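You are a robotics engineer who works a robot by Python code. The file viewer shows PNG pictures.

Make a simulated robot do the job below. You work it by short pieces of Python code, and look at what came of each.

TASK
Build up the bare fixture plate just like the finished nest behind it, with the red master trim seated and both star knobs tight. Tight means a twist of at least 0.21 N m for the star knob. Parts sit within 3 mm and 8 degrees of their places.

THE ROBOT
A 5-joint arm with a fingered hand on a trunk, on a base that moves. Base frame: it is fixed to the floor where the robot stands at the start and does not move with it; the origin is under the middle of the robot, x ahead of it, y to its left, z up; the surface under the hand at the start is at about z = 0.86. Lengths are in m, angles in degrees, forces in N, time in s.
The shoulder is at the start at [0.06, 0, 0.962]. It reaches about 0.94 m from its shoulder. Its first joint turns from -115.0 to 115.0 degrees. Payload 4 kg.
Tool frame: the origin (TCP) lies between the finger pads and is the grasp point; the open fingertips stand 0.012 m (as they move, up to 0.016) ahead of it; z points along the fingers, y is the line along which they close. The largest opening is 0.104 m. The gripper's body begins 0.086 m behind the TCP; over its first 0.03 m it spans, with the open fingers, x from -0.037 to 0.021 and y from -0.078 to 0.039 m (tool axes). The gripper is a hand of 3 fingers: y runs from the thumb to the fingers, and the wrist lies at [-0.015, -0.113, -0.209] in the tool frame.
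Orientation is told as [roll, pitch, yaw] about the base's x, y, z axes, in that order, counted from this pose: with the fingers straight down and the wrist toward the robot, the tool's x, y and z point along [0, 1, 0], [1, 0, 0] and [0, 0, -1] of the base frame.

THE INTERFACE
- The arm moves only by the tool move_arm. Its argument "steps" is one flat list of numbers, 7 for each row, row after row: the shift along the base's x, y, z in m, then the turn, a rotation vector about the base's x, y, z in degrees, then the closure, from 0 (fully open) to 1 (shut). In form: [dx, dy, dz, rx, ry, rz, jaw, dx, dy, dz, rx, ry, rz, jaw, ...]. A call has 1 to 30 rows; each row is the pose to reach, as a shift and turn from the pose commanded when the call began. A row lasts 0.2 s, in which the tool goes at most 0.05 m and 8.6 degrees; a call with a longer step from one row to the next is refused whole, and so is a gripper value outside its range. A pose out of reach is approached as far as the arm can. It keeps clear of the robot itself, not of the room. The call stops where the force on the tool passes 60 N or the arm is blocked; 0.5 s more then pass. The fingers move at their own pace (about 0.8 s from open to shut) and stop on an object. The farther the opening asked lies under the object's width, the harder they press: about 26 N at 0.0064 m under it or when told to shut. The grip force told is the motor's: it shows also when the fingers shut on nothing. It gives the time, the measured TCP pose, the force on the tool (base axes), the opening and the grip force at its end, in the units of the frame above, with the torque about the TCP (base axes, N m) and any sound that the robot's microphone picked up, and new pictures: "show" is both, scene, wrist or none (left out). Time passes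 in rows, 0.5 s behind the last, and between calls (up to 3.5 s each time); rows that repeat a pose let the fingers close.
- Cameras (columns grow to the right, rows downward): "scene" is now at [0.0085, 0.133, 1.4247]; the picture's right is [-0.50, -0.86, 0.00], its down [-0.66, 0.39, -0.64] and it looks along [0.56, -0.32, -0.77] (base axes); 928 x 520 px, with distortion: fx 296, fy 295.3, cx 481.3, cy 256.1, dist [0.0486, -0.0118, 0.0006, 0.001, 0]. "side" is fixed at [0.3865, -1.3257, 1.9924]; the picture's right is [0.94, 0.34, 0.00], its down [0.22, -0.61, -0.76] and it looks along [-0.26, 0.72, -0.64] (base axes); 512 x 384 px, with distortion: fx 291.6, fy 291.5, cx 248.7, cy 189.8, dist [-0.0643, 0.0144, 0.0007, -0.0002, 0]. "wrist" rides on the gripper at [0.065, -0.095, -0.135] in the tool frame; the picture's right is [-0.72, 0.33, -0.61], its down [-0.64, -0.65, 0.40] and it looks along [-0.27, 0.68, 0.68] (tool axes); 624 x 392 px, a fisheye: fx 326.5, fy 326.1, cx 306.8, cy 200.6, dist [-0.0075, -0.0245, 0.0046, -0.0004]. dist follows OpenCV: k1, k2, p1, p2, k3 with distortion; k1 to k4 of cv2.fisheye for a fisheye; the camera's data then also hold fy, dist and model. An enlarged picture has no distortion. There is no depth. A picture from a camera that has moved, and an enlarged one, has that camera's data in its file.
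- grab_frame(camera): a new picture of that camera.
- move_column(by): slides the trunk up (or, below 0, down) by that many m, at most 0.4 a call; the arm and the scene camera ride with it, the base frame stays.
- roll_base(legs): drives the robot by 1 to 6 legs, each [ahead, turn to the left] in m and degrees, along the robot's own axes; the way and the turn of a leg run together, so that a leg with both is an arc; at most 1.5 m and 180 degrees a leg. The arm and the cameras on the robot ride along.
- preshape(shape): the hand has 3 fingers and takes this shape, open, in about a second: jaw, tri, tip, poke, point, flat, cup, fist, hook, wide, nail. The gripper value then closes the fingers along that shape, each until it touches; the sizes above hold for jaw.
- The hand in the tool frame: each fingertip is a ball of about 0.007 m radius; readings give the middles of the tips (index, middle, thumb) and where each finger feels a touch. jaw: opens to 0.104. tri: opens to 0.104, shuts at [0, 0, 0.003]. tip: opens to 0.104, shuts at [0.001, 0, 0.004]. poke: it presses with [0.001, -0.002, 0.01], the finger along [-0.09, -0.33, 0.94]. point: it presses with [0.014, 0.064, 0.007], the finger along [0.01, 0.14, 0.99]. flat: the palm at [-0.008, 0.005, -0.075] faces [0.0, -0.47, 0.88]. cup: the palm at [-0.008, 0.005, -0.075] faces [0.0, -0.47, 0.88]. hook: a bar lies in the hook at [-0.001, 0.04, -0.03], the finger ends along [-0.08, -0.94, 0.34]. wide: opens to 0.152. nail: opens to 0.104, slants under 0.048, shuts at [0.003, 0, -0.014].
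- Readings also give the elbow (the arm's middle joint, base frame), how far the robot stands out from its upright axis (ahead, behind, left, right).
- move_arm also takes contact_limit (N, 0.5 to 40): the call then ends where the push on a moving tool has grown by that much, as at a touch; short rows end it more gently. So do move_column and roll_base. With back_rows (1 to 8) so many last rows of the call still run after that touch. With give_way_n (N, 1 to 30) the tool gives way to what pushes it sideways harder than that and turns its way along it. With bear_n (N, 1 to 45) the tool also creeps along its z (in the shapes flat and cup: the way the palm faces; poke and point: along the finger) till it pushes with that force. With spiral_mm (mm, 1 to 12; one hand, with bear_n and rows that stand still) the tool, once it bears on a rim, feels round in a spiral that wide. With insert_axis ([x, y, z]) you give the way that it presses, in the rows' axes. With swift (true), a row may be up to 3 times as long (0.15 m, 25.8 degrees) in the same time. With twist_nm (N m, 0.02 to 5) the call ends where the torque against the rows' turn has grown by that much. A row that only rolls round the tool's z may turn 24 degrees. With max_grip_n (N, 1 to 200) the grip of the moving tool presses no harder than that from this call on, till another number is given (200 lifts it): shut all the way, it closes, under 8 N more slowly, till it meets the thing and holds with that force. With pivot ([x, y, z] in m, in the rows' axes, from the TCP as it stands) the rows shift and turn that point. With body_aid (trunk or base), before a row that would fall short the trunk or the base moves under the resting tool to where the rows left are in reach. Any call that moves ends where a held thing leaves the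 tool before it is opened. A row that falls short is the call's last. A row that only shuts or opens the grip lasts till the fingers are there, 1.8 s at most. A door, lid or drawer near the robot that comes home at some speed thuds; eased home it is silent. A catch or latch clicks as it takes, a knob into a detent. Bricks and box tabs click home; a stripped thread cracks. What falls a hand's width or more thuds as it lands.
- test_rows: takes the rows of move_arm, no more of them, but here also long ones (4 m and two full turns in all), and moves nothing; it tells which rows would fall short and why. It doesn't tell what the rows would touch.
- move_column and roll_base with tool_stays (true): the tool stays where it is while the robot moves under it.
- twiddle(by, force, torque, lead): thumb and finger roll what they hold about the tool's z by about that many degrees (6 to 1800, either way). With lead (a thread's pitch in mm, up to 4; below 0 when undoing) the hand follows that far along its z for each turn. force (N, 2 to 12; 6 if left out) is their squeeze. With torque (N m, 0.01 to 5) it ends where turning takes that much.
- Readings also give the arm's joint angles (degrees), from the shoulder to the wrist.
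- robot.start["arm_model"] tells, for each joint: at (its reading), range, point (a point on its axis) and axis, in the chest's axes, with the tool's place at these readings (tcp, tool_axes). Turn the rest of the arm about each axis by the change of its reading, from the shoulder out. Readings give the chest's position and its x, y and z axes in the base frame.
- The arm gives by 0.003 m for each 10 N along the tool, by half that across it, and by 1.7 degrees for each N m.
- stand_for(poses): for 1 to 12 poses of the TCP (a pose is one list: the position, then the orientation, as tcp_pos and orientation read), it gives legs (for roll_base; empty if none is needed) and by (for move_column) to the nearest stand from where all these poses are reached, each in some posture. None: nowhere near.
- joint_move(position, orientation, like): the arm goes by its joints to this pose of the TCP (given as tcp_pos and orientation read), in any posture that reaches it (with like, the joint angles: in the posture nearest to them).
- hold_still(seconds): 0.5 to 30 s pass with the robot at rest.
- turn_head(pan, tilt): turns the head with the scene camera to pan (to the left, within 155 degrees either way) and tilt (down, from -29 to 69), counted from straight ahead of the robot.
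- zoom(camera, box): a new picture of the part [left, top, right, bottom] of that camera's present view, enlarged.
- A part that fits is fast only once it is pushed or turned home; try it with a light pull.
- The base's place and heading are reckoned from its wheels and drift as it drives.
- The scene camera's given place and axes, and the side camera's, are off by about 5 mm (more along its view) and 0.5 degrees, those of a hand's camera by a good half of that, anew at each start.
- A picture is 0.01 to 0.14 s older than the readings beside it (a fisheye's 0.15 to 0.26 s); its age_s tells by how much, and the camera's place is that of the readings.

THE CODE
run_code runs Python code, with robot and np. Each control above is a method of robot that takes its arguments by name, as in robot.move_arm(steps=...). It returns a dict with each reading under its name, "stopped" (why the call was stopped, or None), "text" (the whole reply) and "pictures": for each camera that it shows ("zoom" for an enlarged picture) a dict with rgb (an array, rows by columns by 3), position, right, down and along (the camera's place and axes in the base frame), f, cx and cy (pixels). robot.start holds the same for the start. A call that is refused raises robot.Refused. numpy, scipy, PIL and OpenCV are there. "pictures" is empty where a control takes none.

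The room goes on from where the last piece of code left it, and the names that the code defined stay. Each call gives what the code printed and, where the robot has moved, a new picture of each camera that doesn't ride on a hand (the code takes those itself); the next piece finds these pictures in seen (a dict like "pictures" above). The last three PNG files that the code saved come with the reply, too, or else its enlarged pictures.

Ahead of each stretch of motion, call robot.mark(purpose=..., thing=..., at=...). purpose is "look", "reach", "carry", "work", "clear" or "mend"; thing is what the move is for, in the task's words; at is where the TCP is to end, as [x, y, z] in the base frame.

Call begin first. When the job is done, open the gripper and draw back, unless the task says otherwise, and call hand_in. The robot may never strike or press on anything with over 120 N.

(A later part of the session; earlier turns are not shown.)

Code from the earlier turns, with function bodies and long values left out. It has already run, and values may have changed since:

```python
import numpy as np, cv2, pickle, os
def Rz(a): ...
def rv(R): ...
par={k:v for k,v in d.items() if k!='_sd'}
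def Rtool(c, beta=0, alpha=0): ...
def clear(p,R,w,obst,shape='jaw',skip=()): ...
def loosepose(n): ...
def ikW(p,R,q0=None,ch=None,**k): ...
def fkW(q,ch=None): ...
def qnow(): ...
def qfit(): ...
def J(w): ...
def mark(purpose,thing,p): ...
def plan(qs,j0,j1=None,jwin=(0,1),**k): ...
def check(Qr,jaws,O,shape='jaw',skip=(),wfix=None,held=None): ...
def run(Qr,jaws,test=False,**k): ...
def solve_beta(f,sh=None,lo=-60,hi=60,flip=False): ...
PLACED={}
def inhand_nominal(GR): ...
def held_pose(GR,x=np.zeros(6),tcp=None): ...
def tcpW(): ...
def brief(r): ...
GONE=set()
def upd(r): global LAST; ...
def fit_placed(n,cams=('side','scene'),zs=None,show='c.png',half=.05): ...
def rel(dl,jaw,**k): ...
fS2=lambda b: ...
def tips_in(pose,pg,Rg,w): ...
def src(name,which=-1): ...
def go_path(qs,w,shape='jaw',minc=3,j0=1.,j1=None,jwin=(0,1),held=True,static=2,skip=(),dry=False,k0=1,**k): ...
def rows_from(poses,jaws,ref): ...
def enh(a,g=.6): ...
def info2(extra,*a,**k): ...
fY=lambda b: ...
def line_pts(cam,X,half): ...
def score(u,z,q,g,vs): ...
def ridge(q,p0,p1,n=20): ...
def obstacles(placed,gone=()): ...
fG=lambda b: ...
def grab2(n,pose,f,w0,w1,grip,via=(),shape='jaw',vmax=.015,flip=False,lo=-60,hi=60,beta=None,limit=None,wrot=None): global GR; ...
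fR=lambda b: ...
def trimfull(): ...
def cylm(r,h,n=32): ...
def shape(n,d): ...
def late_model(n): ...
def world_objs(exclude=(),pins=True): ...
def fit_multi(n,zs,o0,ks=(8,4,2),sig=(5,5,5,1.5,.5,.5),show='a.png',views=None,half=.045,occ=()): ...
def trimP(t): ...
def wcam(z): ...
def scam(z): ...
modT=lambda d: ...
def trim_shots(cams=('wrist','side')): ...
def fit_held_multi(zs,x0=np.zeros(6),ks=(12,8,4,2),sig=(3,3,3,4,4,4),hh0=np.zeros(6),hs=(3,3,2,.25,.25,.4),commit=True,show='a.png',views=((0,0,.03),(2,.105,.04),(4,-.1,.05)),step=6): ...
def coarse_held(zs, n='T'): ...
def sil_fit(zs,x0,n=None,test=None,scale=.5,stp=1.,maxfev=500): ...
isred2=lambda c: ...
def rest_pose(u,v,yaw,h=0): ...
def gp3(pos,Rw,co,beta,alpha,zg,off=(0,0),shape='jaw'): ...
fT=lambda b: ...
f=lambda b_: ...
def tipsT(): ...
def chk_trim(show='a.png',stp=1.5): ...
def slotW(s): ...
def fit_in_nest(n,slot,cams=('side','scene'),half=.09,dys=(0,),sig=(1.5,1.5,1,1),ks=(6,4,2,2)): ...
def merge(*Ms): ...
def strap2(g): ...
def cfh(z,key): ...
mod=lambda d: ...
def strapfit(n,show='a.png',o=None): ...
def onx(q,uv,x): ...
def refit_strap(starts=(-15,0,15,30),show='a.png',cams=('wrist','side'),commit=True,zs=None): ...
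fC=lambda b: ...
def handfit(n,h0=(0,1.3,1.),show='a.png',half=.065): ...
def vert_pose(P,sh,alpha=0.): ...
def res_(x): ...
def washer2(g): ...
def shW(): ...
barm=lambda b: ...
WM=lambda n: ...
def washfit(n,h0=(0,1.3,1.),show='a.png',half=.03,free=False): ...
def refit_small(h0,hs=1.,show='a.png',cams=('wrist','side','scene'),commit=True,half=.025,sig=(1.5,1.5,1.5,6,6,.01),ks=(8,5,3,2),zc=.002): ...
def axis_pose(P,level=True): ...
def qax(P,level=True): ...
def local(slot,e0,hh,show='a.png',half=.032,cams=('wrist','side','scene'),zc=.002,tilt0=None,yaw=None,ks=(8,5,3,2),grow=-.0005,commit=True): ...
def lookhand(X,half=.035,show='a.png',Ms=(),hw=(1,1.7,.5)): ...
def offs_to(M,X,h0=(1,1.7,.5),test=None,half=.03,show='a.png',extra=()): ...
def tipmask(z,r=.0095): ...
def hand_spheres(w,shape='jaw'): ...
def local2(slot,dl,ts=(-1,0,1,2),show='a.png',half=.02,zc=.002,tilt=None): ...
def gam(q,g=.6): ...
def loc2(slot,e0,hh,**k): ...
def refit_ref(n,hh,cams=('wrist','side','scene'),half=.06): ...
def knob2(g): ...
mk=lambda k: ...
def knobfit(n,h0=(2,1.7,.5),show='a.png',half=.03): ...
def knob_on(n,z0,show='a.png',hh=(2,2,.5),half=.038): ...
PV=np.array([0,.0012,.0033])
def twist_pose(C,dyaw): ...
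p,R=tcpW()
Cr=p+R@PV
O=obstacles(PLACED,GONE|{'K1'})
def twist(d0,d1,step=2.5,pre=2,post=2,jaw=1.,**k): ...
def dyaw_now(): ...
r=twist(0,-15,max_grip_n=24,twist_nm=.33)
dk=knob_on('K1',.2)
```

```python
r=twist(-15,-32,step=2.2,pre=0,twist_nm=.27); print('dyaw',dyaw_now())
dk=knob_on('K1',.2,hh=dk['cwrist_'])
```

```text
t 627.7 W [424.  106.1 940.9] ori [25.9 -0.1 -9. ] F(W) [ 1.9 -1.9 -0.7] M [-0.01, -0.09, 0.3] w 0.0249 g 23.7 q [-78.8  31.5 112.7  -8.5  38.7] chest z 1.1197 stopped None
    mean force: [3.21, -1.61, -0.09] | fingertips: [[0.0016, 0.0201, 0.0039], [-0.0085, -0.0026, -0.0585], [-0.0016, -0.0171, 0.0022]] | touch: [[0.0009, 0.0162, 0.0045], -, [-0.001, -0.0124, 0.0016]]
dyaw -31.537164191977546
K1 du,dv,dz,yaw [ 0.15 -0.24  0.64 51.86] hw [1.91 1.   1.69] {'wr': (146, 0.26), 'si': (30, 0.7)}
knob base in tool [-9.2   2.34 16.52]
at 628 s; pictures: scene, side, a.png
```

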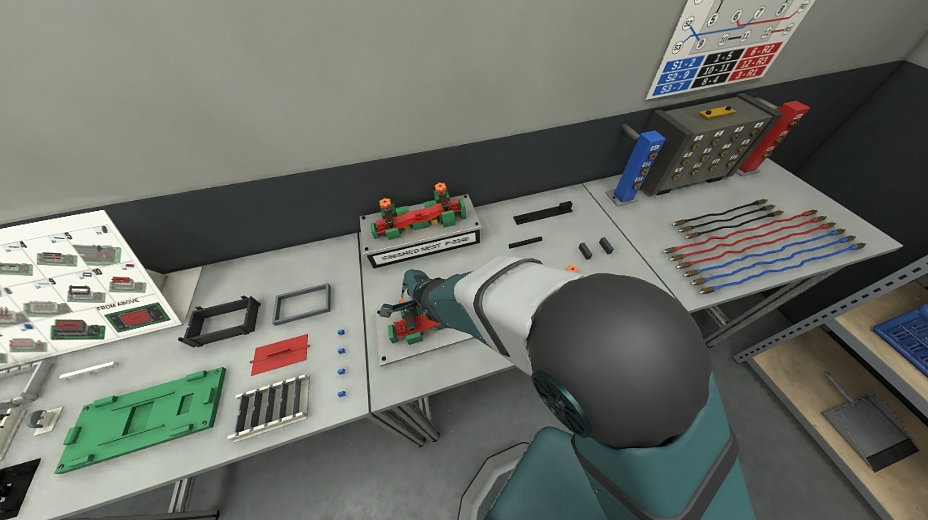

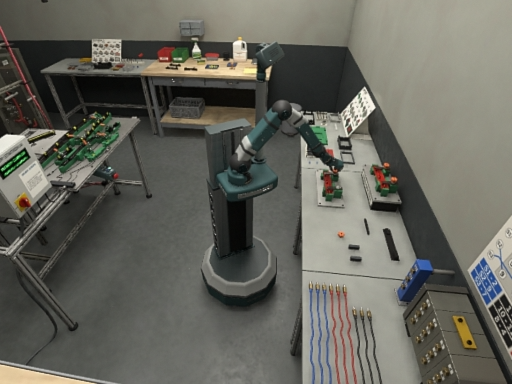

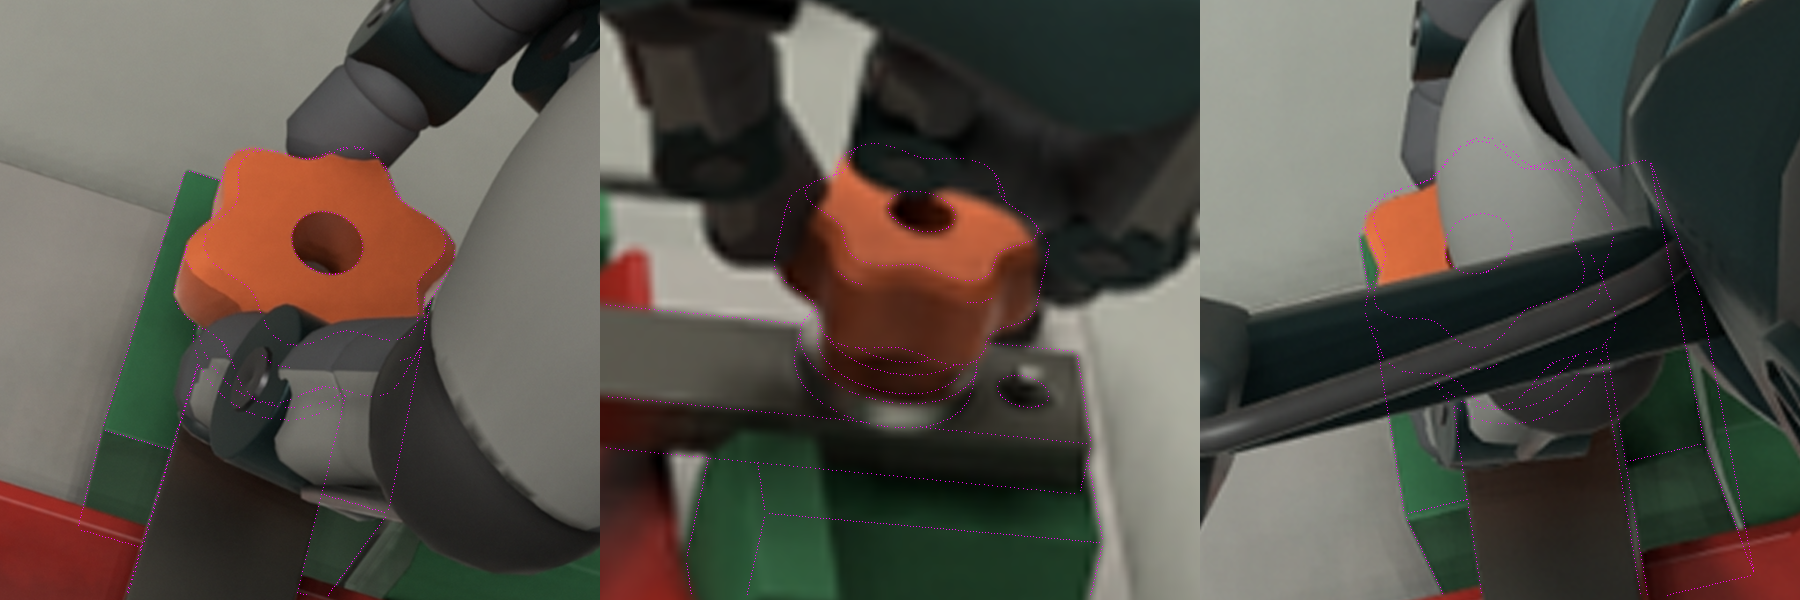

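```python
for i in range(2):
    r=upd(robot.hold_still(seconds=.5)); brief(r)
dk=knob_on('K1',.2,hh=dk['cwrist_'])
```

```text
t 628.2 W [424.1 106.1 940.9] ori [25.9 -0.1 -9. ] F(W) [ 2.4 -2.2  0. ] M [-0.02, -0.03, 0.33] w 0.0249 g 23.4 q [-78.8  31.5 112.7  -8.6  38.7] chest z 1.1197 stopped None
    mean force: [2.75, -1.48, 0.14] | fingertips: [[0.0016, 0.0201, 0.0039], [-0.0085, -0.0026, -0.0585], [-0.0016, -0.0171, 0.0022]] | touch: [[0.0008, 0.0167, 0.0038], -, [0.0, -0.0116, 0.003]]
t 628.7 W [424.  106.1 940.8] ori [25.9 -0.2 -9. ] F(W) [ 2.  -3.1  0.4] M [-0.03, -0.08, 0.36] w 0.0249 g 23.8 q [-78.8  31.5 112.7  -8.6  38.7] chest z 1.1197 stopped None
    mean force: [2.98, -1.71, 0.18] | fingertips: [[0.0016, 0.0201, 0.0039], [-0.0085, -0.0026, -0.0585], [0.0012, -0.0169, 0.001]] | touch: [[0.001, 0.0173, 0.0041], -, [0.0006, -0.0122, 0.0017]]
K1 du,dv,dz,yaw [ 0.1  -0.23  0.78 -8.19] hw [1.92 0.99 1.8 ] {'wr': (146, 0.26), 'si': (28, 0.68)}
knob base in tool [-9.12  2.31 16.47]
at 629 s; pictures: scene, side, a.png
```

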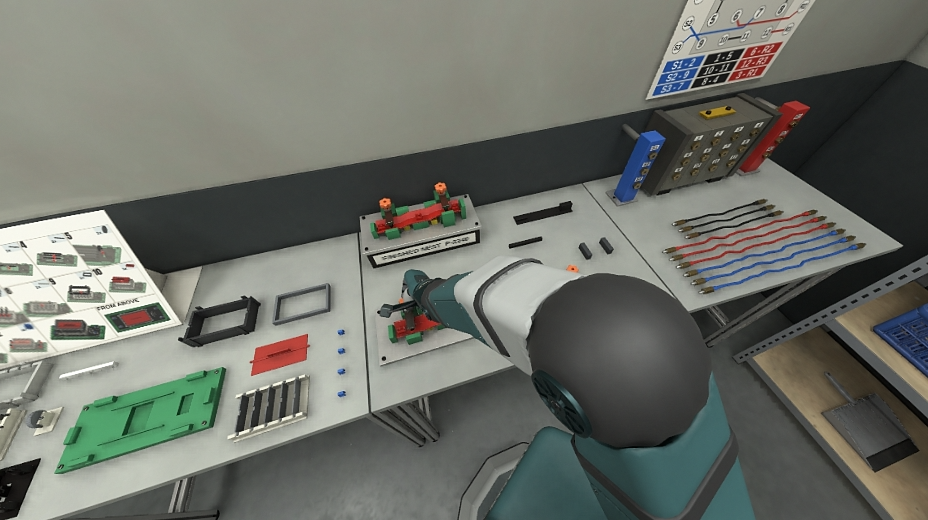

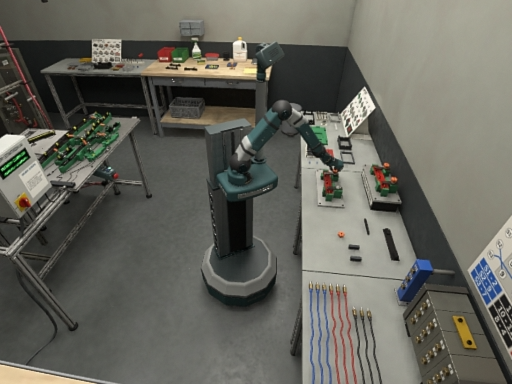

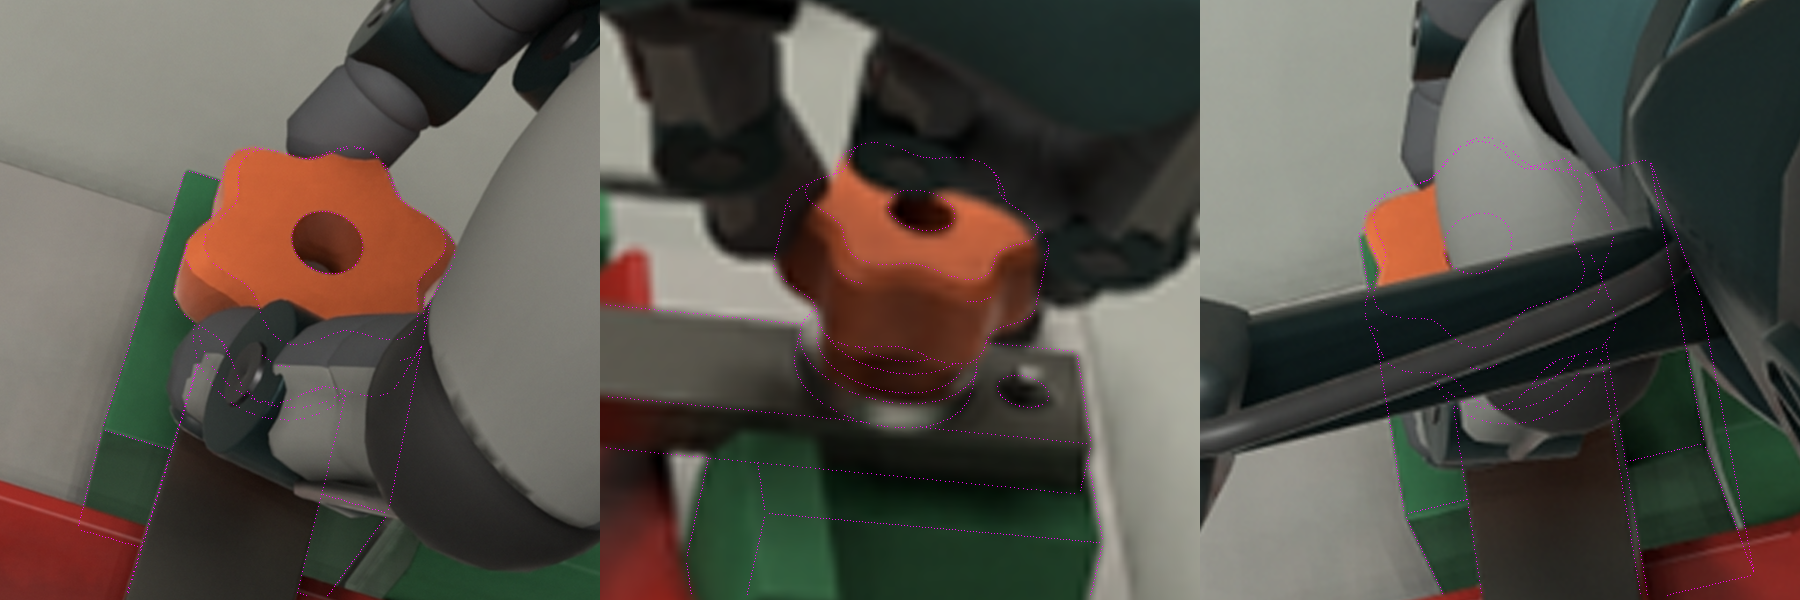

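```python
par['aK1']=np.array([0,-.2,-8.2+.72,.3])
pg,Rg,y=vert_pose(loosepose('K2')[0]+[0,0,.0183],shW()); print(y)
p,R=tcpW(); q0=qfit(); ql=ikW(p+[0,0,.04],R,q0=qnow())[0]
qm=ikW(*vert_pose([.425,-.08,1.0],shW())[:2],q0=qnow())[0]; qn=ikW(pg+[-.002,.06,.09],vert_pose(pg+[-.002,.06,.09],shW())[1],q0=qnow())[0]
qa=ikW(pg+[-.002,-.0015,.045],Rg,q0=qnow())[0]; qh=ikW(pg+[-.002,-.0015,.016],Rg,q0=qnow())[0]
Qr,js=plan([ql,qm,qn,qa,qh],J(.048)); c,lim=check(Qr[1:],js[1:],obstacles(PLACED,GONE-{'K1'}),'tip'); assert c>4 and not lim
mark('clear','star knob',fkW(qm)[0]); k=int(np.argmin(np.linalg.norm(Qr-qm,axis=1)))+1
r=run(np.vstack([q0,q0,Qr[:k]]),np.r_[J(.048),J(.048),js[:k]]); GONE.discard('K1')
mark('reach','star knob',pg)
r=run(np.vstack([Qr[k:],qh,qh,qh]),np.r_[js[k:],js[-1],js[-1],js[-1]])
dK,off=knobfit('K2'); fit_placed('K1',half=.06)
```

```text
-23.254376768017877
rows 16 min clearance (np.float64(5.2), 'K2', 15)  q end [-34.4  36.7 107.4  -1.   -0.2]
t 631.8 W [430.7 -75.1 998.3] ori [ 2.5 -0.7  1.8] F(W) [ 0.  -0.2  0.2] M [0.01, -0.03, -0.01] w 0.0472 g 0.1 q [-62.7  21.  112.6   8.6   3.9] chest z 1.1203 stopped None
    fingertips: [[0.0002, 0.031, 0.0046], [-0.0094, -0.0038, -0.0483], [-0.0001, -0.0325, 0.0023]]
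t 634.5 W [ 418.3 -361.2  895.8] ori [ -0.2   0.1 -23.5] F(W) [ 0.1 -0.4 -0.5] M [0.02, -0.01, 0.01] w 0.047 g 0.0 q [-34.1  36.6 107.4  -0.9  -0.2] chest z 1.1203 stopped None
    mean force: [-0.12, -0.05, 0.2] | fingertips: [[0.0002, 0.031, 0.0046], [-0.0094, -0.0038, -0.0483], [-0.0001, -0.0325, 0.0023]]
hw [2.55 2.16 0.38] {(0, 'o'): (371, 0.44)} tips [[ 31.2  -3.   30.6]
 [-32.3  -3.3  33. ]] tcp (W) [-1.11 -2.95 35.25]
K1 in kL du,dv,dyaw,dz [ 0.18  0.16 -5.58 -0.07] sd [0.13 0.05 0.23 0.21] {'side': (98, 0.22), 'scene': (145, 0.15)}
at 635 s; pictures: scene, side, a.png, c.png
```

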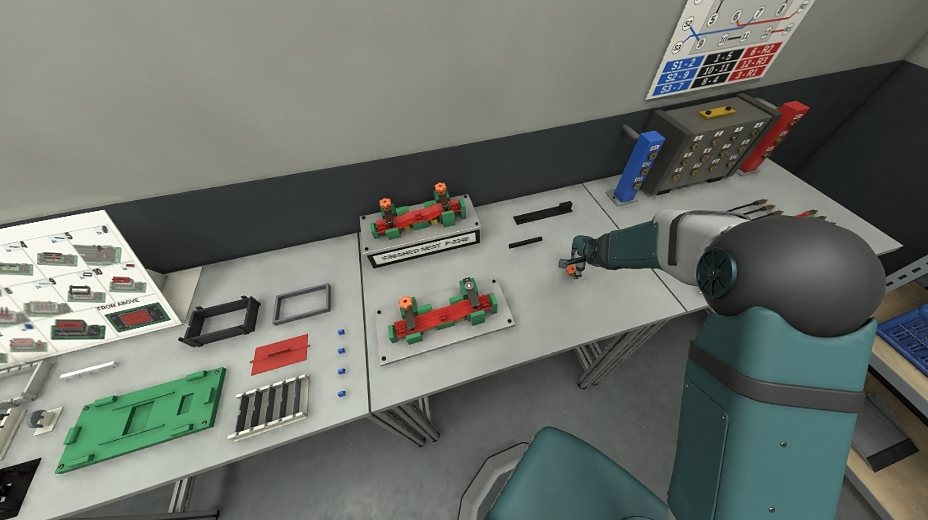

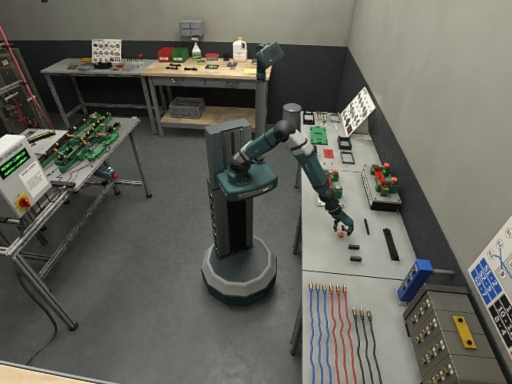

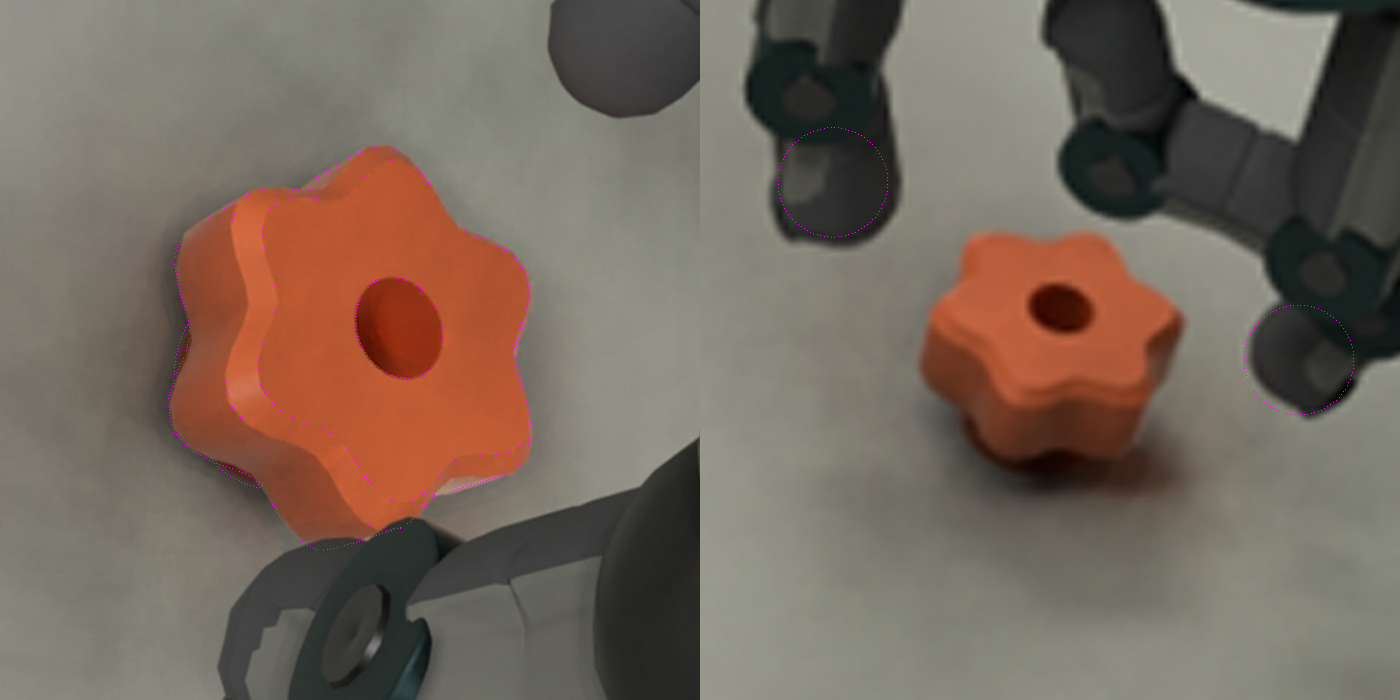

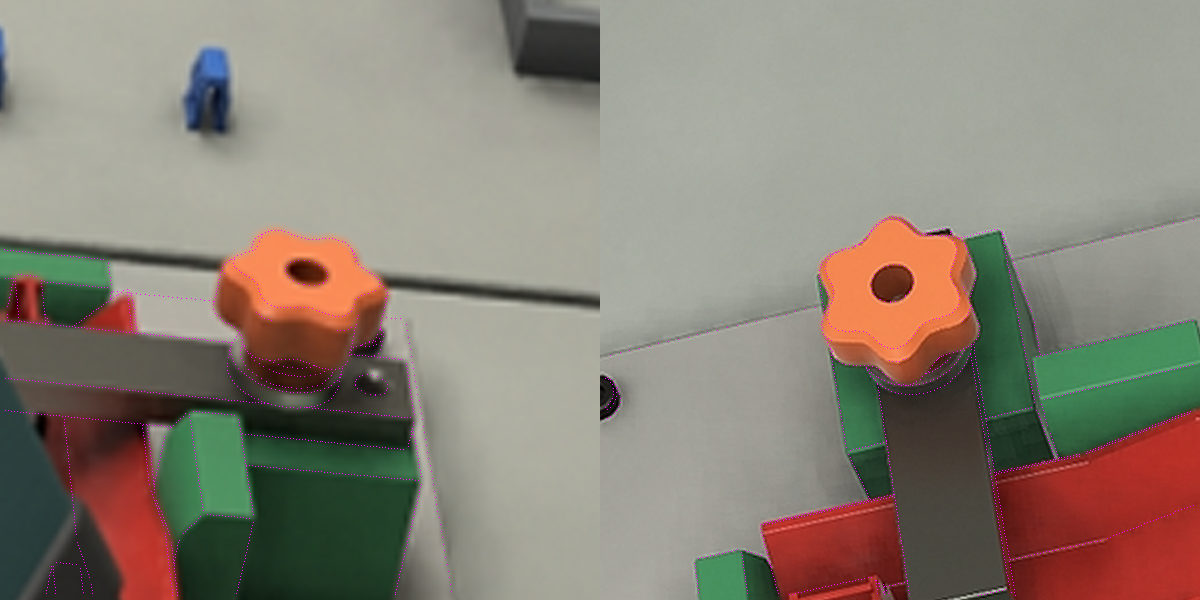

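```python
pk,yk=loosepose('K2'); C=pk+[0,0,.015]-dK['hw']/1e3
pg,Rg,b=twist_pose(C,15); pm,Rm,_=twist_pose(C+[0,0,.009],11); print(b,clear(pg,Rg,.047,obstacles(PLACED,GONE|{'K2'}),'tip'))
qs=[ikW(pm,Rm,q0=qnow())[0],ikW(pg,Rg,q0=qnow())[0]]
Qr,js=plan(qs,J(.048),vmax=.012); c,lim=check(Qr,js,obstacles(PLACED,GONE),'tip'); assert c>2 and not lim
r=run(np.vstack([Qr,Qr[-1],Qr[-1]]),np.r_[js,js[-1],js[-1]])
dK,off=knobfit('K2',h0=dK['hw'])
```

```text
10.717692603832845 [(np.float64(6.7), 'table'), (np.float64(42.8), 'stands'), (np.float64(95.6), 'bar'), (np.float64(146.4), 'G3')]
rows 5 min clearance (np.float64(2.1), 'K2', 2)  q end [-35.4  38.5 108.1  -4.9 -17.5]
t 636.0 W [ 417.6 -356.7  877.5] ori [-10.8  -0.1  -8.3] F(W) [ 0.1 -0.6  0.5] M [0.01, 0.04, 0.0] w 0.047 g 0.1 q [-35.6  38.5 108.3  -5.2 -17.5] chest z 1.1203 stopped None
    mean force: [0.33, 0.34, 0.46] | fingertips: [[0.0002, 0.031, 0.0046], [-0.0094, -0.0038, -0.0483], [-0.0001, -0.0325, 0.0023]]
hw [3.57 1.63 0.68] {(0, 'o'): (337, 0.39)} tips [[ 30.1   0.2  12.8]
 [-33.4   0.3  15. ]] tcp (W) [-0.75  0.98 17.26]
at 636 s; pictures: scene, side, a.png
```

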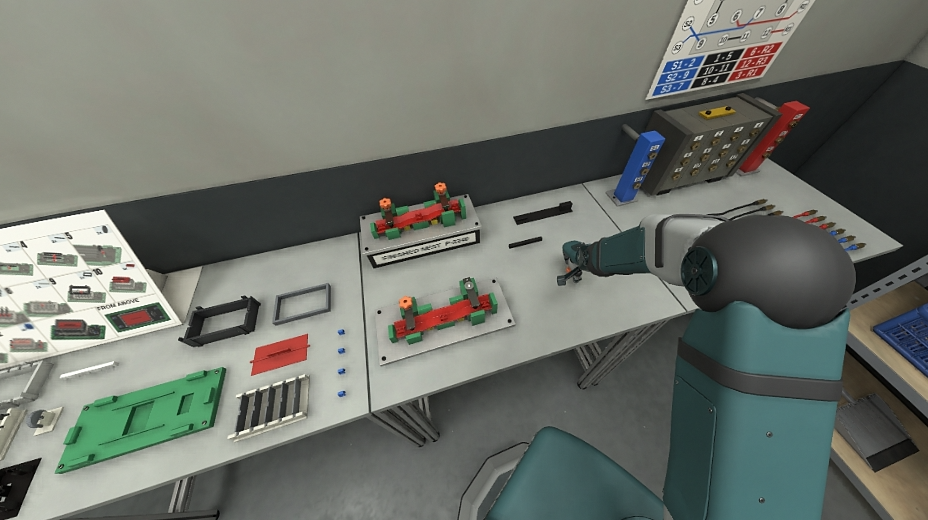

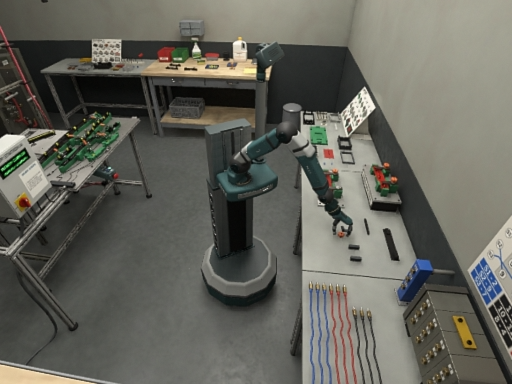

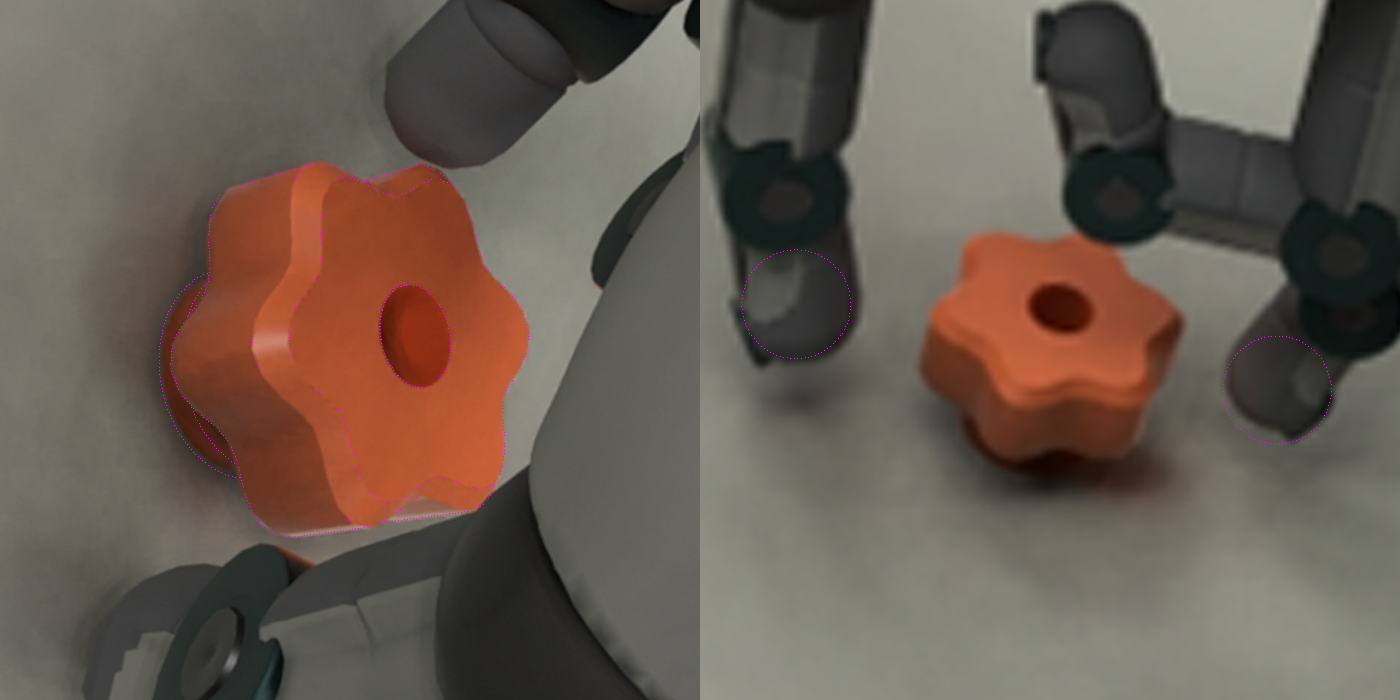

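```python
r=rel([(0,0,0,1.)]*3,1.,max_grip_n=8)
pk,yk=loosepose('K2'); GR=dict(n='K2',pose0=(pk-dK['hw']/1e3,Rz(yk)),tcp0=tcpW()); GR['t'],GR['R']=inhand_nominal(GR); GONE.add('K2')
d=refit_small(dK['hw'],hs=.7,cams=('wrist','side'),half=.03,sig=(2,2,1,4,4,15),ks=(20,12,8,5,3,2),zc=.014); print(rv(held_pose(GR)[1]))
```

```text
t 638.1 W [ 417.5 -356.7  877.4] ori [-10.7  -0.1  -8.4] F(W) [-0.6 -0.1  0.7] M [-0.01, 0.01, -0.02] w 0.0253 g 8.0 q [-35.6  38.5 108.3  -5.1 -17.4] chest z 1.1203 stopped None
    mean force: [-0.14, 0.02, 0.07] | fingertips: [[0.0002, 0.0204, 0.0043], [-0.009, -0.0035, -0.056], [0.0004, -0.0197, 0.0035]] | touch: [[-0.0008, 0.0147, 0.0044], -, [0.0006, -0.0142, 0.0029]]
x [ 0.09 -0.82  0.52 -0.4  -0.38 -3.56] hw [3.41 2.02 0.99] [(267, 0.44), (73, 0.24)] W pos [ 422.  -356.6  861.7] axis tilt [-0.4  0.4]
in tool [ 1.38  1.27 16.7 ] [-10.3  -0.4]
[-0.4132 -0.3699  0.1539]
at 638 s; pictures: scene, side, a.png
```

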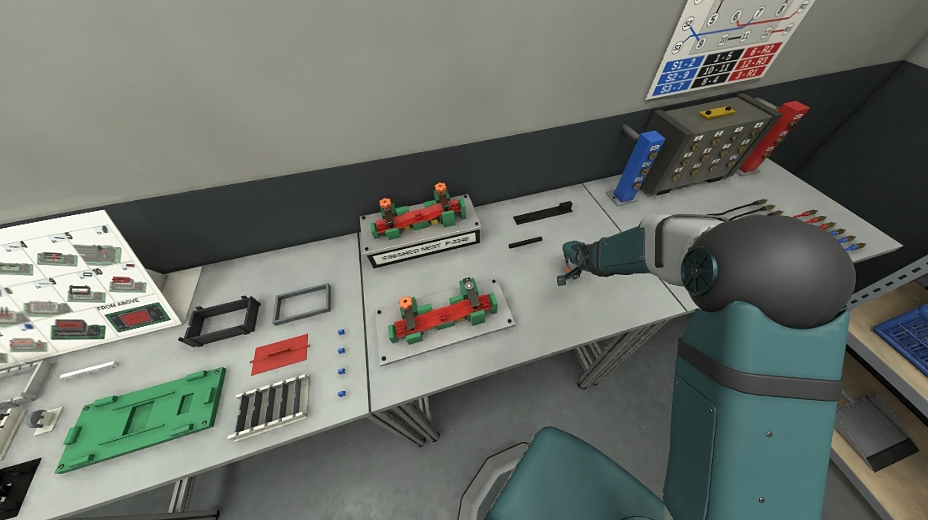

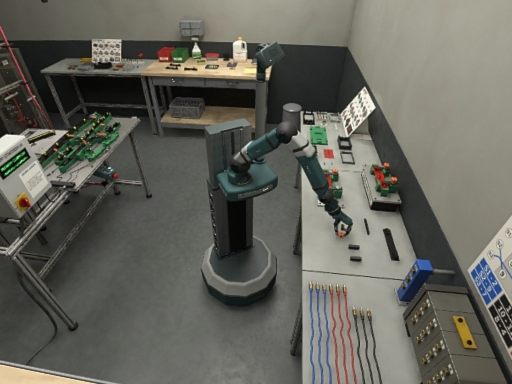

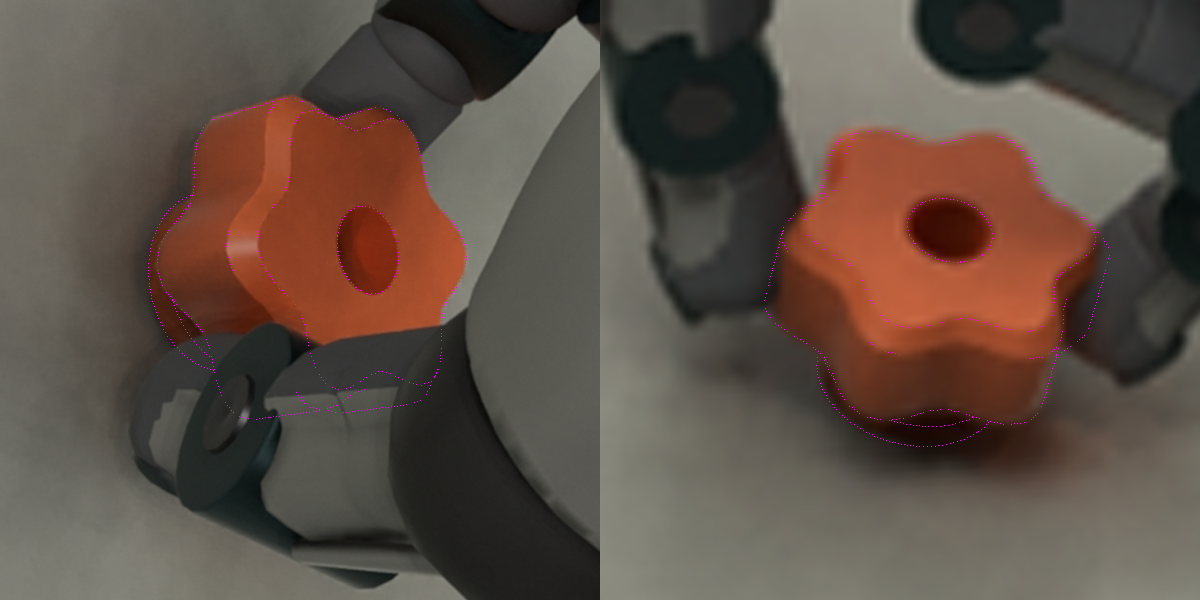

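```python
ps,ys=slotW('kR'); p,R=tcpW(); print(ps)
qs=[ikW(p+np.array(u),R,q0=qnow())[0] for u in ((0,0,.035),(0,.04,.10))]
qs+=[qax(ps+[0,-.09,.055]),qax(ps+[-.002,-.006,.04]),qax(ps+[-.002,-.0017,.0175])]
mark('carry','star knob',axis_pose(ps)[0])
r=go_path(qs,.026,'tip',static=3)
dl=loc2('kR',(0,0,17.5),(2.5,1.5,.5),zc=.012,half=.038); print(GR['t']*1e3)
```

```text
[ 0.426 -0.054  0.939]
rows 12 min clearance (np.float64(5.7), 'held-studR', 11)  q end [-66.2  23.2 114.    4.9 -17.1]
t 641.5 W [422.1 -53.6 973.7] ori [-10.1   0.6  21.9] F(W) [-0.1  0.5 -0.3] M [0.04, 0.0, -0.01] w 0.0245 g 8.6 q [-66.4  23.3 113.6   5.4 -16.8] chest z 1.1203 stopped None
    mean force: [0.1, -0.09, -0.2] | fingertips: [[-0.0004, 0.019, 0.0046], [-0.0093, -0.0014, -0.0588], [-0.0015, -0.0195, 0.0031]] | touch: [[-0.0004, 0.0149, 0.0033], -, [0.0003, -0.0137, 0.0034]]
{'wr:studR': (19, 1.2), 'wr:R1': (213, 0.36), 'wr:C1': (329, 0.84), 'wr:W1': (175, 0.41), 'wr:held': (288, 0.41)}
LOCAL offset [ 0.57  0.12 17.79] sd [0.1  0.04 0.1 ] tilt [ 0.1 -0. ] cams [array([ 2.47,  1.39, -0.09]), array([0., 0., 0.]), array([0., 0., 0.])]
{'wr:studR': (17, 1.01), 'wr:R1': (214, 0.34), 'wr:C1': (318, 0.65), 'wr:W1': (164, 0.35), 'wr:held': (278, 0.27), 'si:studR': (8, 0.6), 'si:R1': (52, 0.2), 'si:C1': (100, 0.16), 'si:W1': (51, 0.18), 'si:held': (105, 0.27), 'sc:R1': (14, 0.18), 'sc:C1': (35, 0.09)}
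LOCAL offset [-0.24  0.47 18.39] sd [0.07 0.04 0.06] tilt [ 0.5 -0.4] cams [array([ 2.52,  1.35, -0.17]), array([-0.22,  0.21,  0.13]), array([ 0.32, -0.05,  0.01])]
[ 1.26    0.7439 16.0903]
at 642 s; pictures: scene, side, a.png
```

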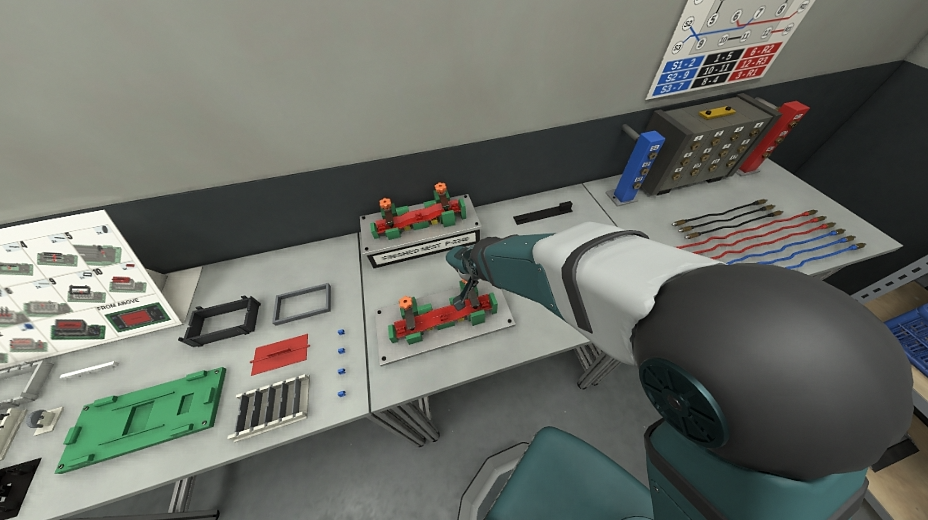

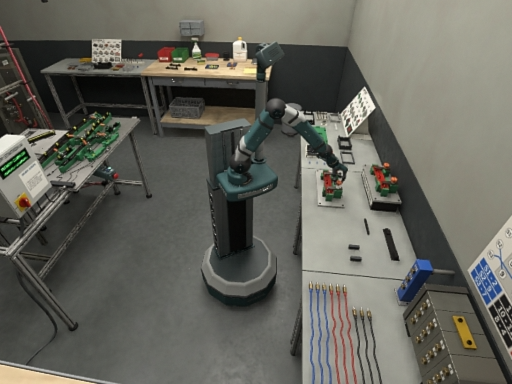

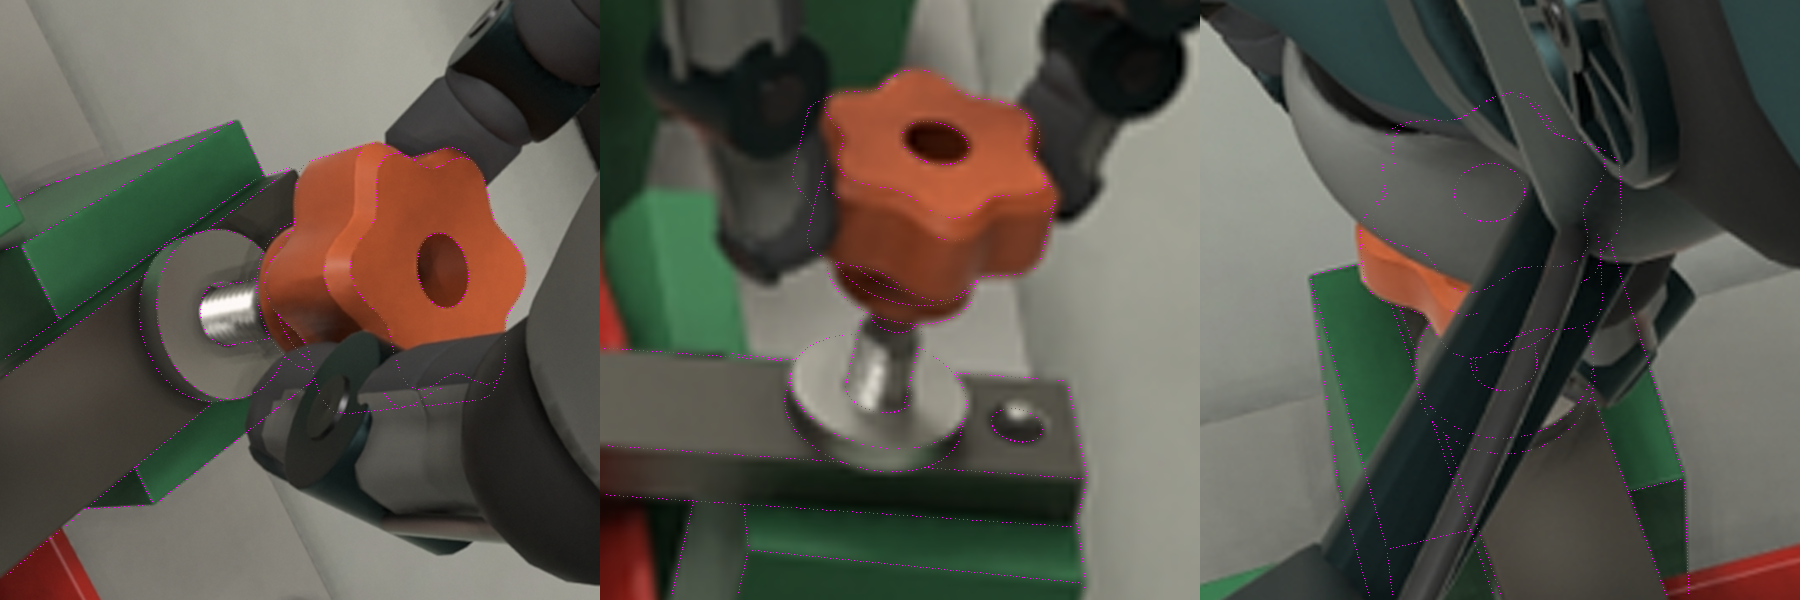

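```python
mv=(.1,-.3,-8.2)
r=rel([(.1,-.2,-2.5),(.1,-.3,-5),(.1,-.3,-6.7),mv,mv,mv],1.,contact_limit=2.5)
dl=loc2('kR',(0,0,10.2),dl['cwrist_'],zc=.012,half=.038); print(GR['t']*1e3)
```

```text
t 642.9 W [422.4 -53.  966.1] ori [-10.1   0.5  21.9] F(W) [ 0.3 -0.  -0.8] M [0.03, 0.0, 0.0] w 0.0249 g 8.0 q [-66.4  24.1 113.7   4.5 -16.9] chest z 1.1203 stopped None
    mean force: [-0.13, -0.18, 0.1] | fingertips: [[0.0009, 0.0198, 0.0039], [-0.0093, -0.0014, -0.0588], [-0.0003, -0.0195, 0.0029]] | touch: [[-0.0004, 0.015, 0.0033], -, [0.0005, -0.0146, 0.0032]]
{'wr:studR': (5, 2.29), 'wr:R1': (206, 0.37), 'wr:C1': (328, 0.92), 'wr:W1': (158, 0.36), 'wr:held': (287, 0.42)}
LOCAL offset [ 0.7   0.16 10.61] sd [0.1  0.04 0.1 ] tilt [2.  0.3] cams [array([2.53, 0.42, 0.24]), array([0., 0., 0.]), array([0., 0., 0.])]
{'wr:R1': (205, 0.33), 'wr:C1': (302, 0.79), 'wr:W1': (155, 0.34), 'wr:held': (272, 0.27), 'si:R1': (64, 0.18), 'si:C1': (100, 0.16), 'si:W1': (50, 0.19), 'si:held': (102, 0.25), 'sc:R1': (19, 0.27), 'sc:C1': (41, 0.21), 'sc:held': (3, 0.64)}
LOCAL offset [-0.21  0.54 11.28] sd [0.07 0.04 0.06] tilt [ 2.4 -0.1] cams [array([2.53, 0.35, 0.25]), array([-0.22,  0.2 ,  0.14]), array([ 0.27, -0.09, -0.09])]
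[ 1.8213  0.6132 15.979 ]
at 643 s; pictures: scene, side, a.png
```

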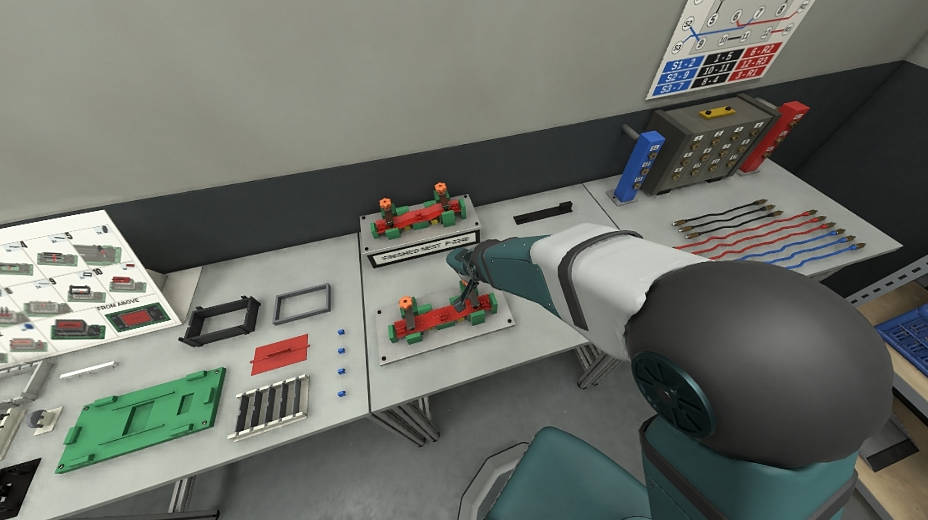

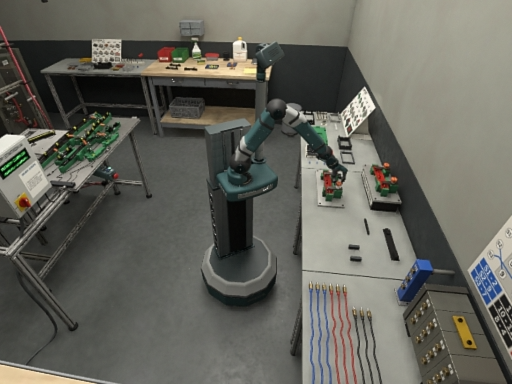

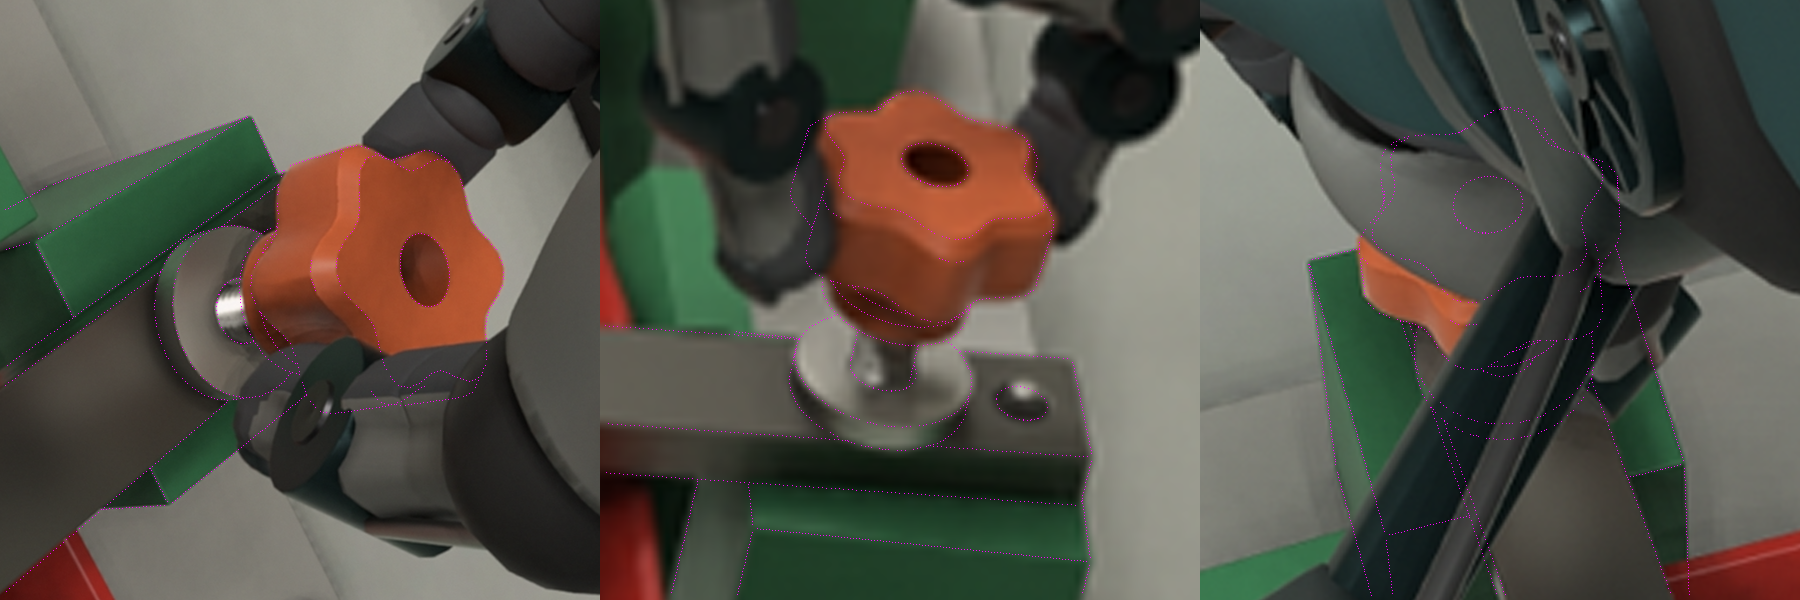

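```python
r=rel([(-.1,-.3,-1),(-.2,-.4,-2)]+[(-.2,-.4,-z) for z in (3,4,5,6,6.8,7.5,8.2,8.2)],1.,contact_limit=3)
r=upd(robot.hold_still(seconds=.5)); brief(r)
dl=loc2('kR',(0,0,5.2),dl['cwrist_'],zc=.012,half=.038); print(GR['t']*1e3)
```

```text
t 645.0 W [424.8 -54.7 960.7] ori [-10.3   0.5  21.9] F(W) [-1.5 -0.7  0.3] M [-0.02, -0.01, 0.0] w 0.0239 g 7.6 q [-66.3  25.  113.7   3.6 -17. ] chest z 1.1203 stopped stopped in row 8: the force on the tool changed by as much as was asked; the commanded pose now lies on the row's line, as far along as the tool got
    fingertips: [[0.0013, 0.0192, 0.0044], [-0.0093, -0.0014, -0.0588], [0.0008, -0.0195, 0.0032]] | touch: [[-0.0007, 0.0142, 0.0043], -, [0.0015, -0.0145, 0.0029]] | stopped in row 8: the force on the tool changed by as much as was asked; the commanded pose now lies on the row's line, as far along as the tool got
t 645.6 W [424.8 -54.7 960.7] ori [-10.3   0.5  21.9] F(W) [-1.8  0.6 -0.6] M [0.02, -0.01, -0.02] w 0.0239 g 8.7 q [-66.3  25.  113.7   3.6 -17. ] chest z 1.1203 stopped None
    mean force: [-1.04, -0.31, 0.81] | fingertips: [[0.0013, 0.0192, 0.0044], [-0.0093, -0.0014, -0.0588], [0.0008, -0.0195, 0.0032]] | touch: [[-0.0002, 0.0135, 0.0043], -, [0.0006, -0.0152, 0.003]]
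{'wr:R1': (195, 0.25), 'wr:C1': (349, 0.94), 'wr:W1': (105, 0.3), 'wr:held': (277, 0.46)}
LOCAL offset [ 0.54 -0.43  4.63] sd [0.1  0.04 0.1 ] tilt [-0.2  0.2] cams [array([ 1.04,  1.15, -0.06]), array([0., 0., 0.]), array([0., 0., 0.])]
{'wr:R1': (192, 0.26), 'wr:C1': (322, 0.81), 'wr:W1': (103, 0.27), 'wr:held': (270, 0.27), 'si:R1': (64, 0.18), 'si:C1': (99, 0.17), 'si:W1': (44, 0.16), 'si:held': (102, 0.24), 'sc:R1': (21, 0.23), 'sc:C1': (45, 0.34)}
LOCAL offset [-0.19 -0.1   5.14] sd [0.07 0.04 0.06] tilt [ 0.1 -0.1] cams [array([ 1.1 ,  1.14, -0.17]), array([-0.23,  0.21,  0.16]), array([ 0.21, -0.17,  0.01])]
[ 2.4695 -0.1383 16.1355]
at 646 s; pictures: scene, side, a.png
```

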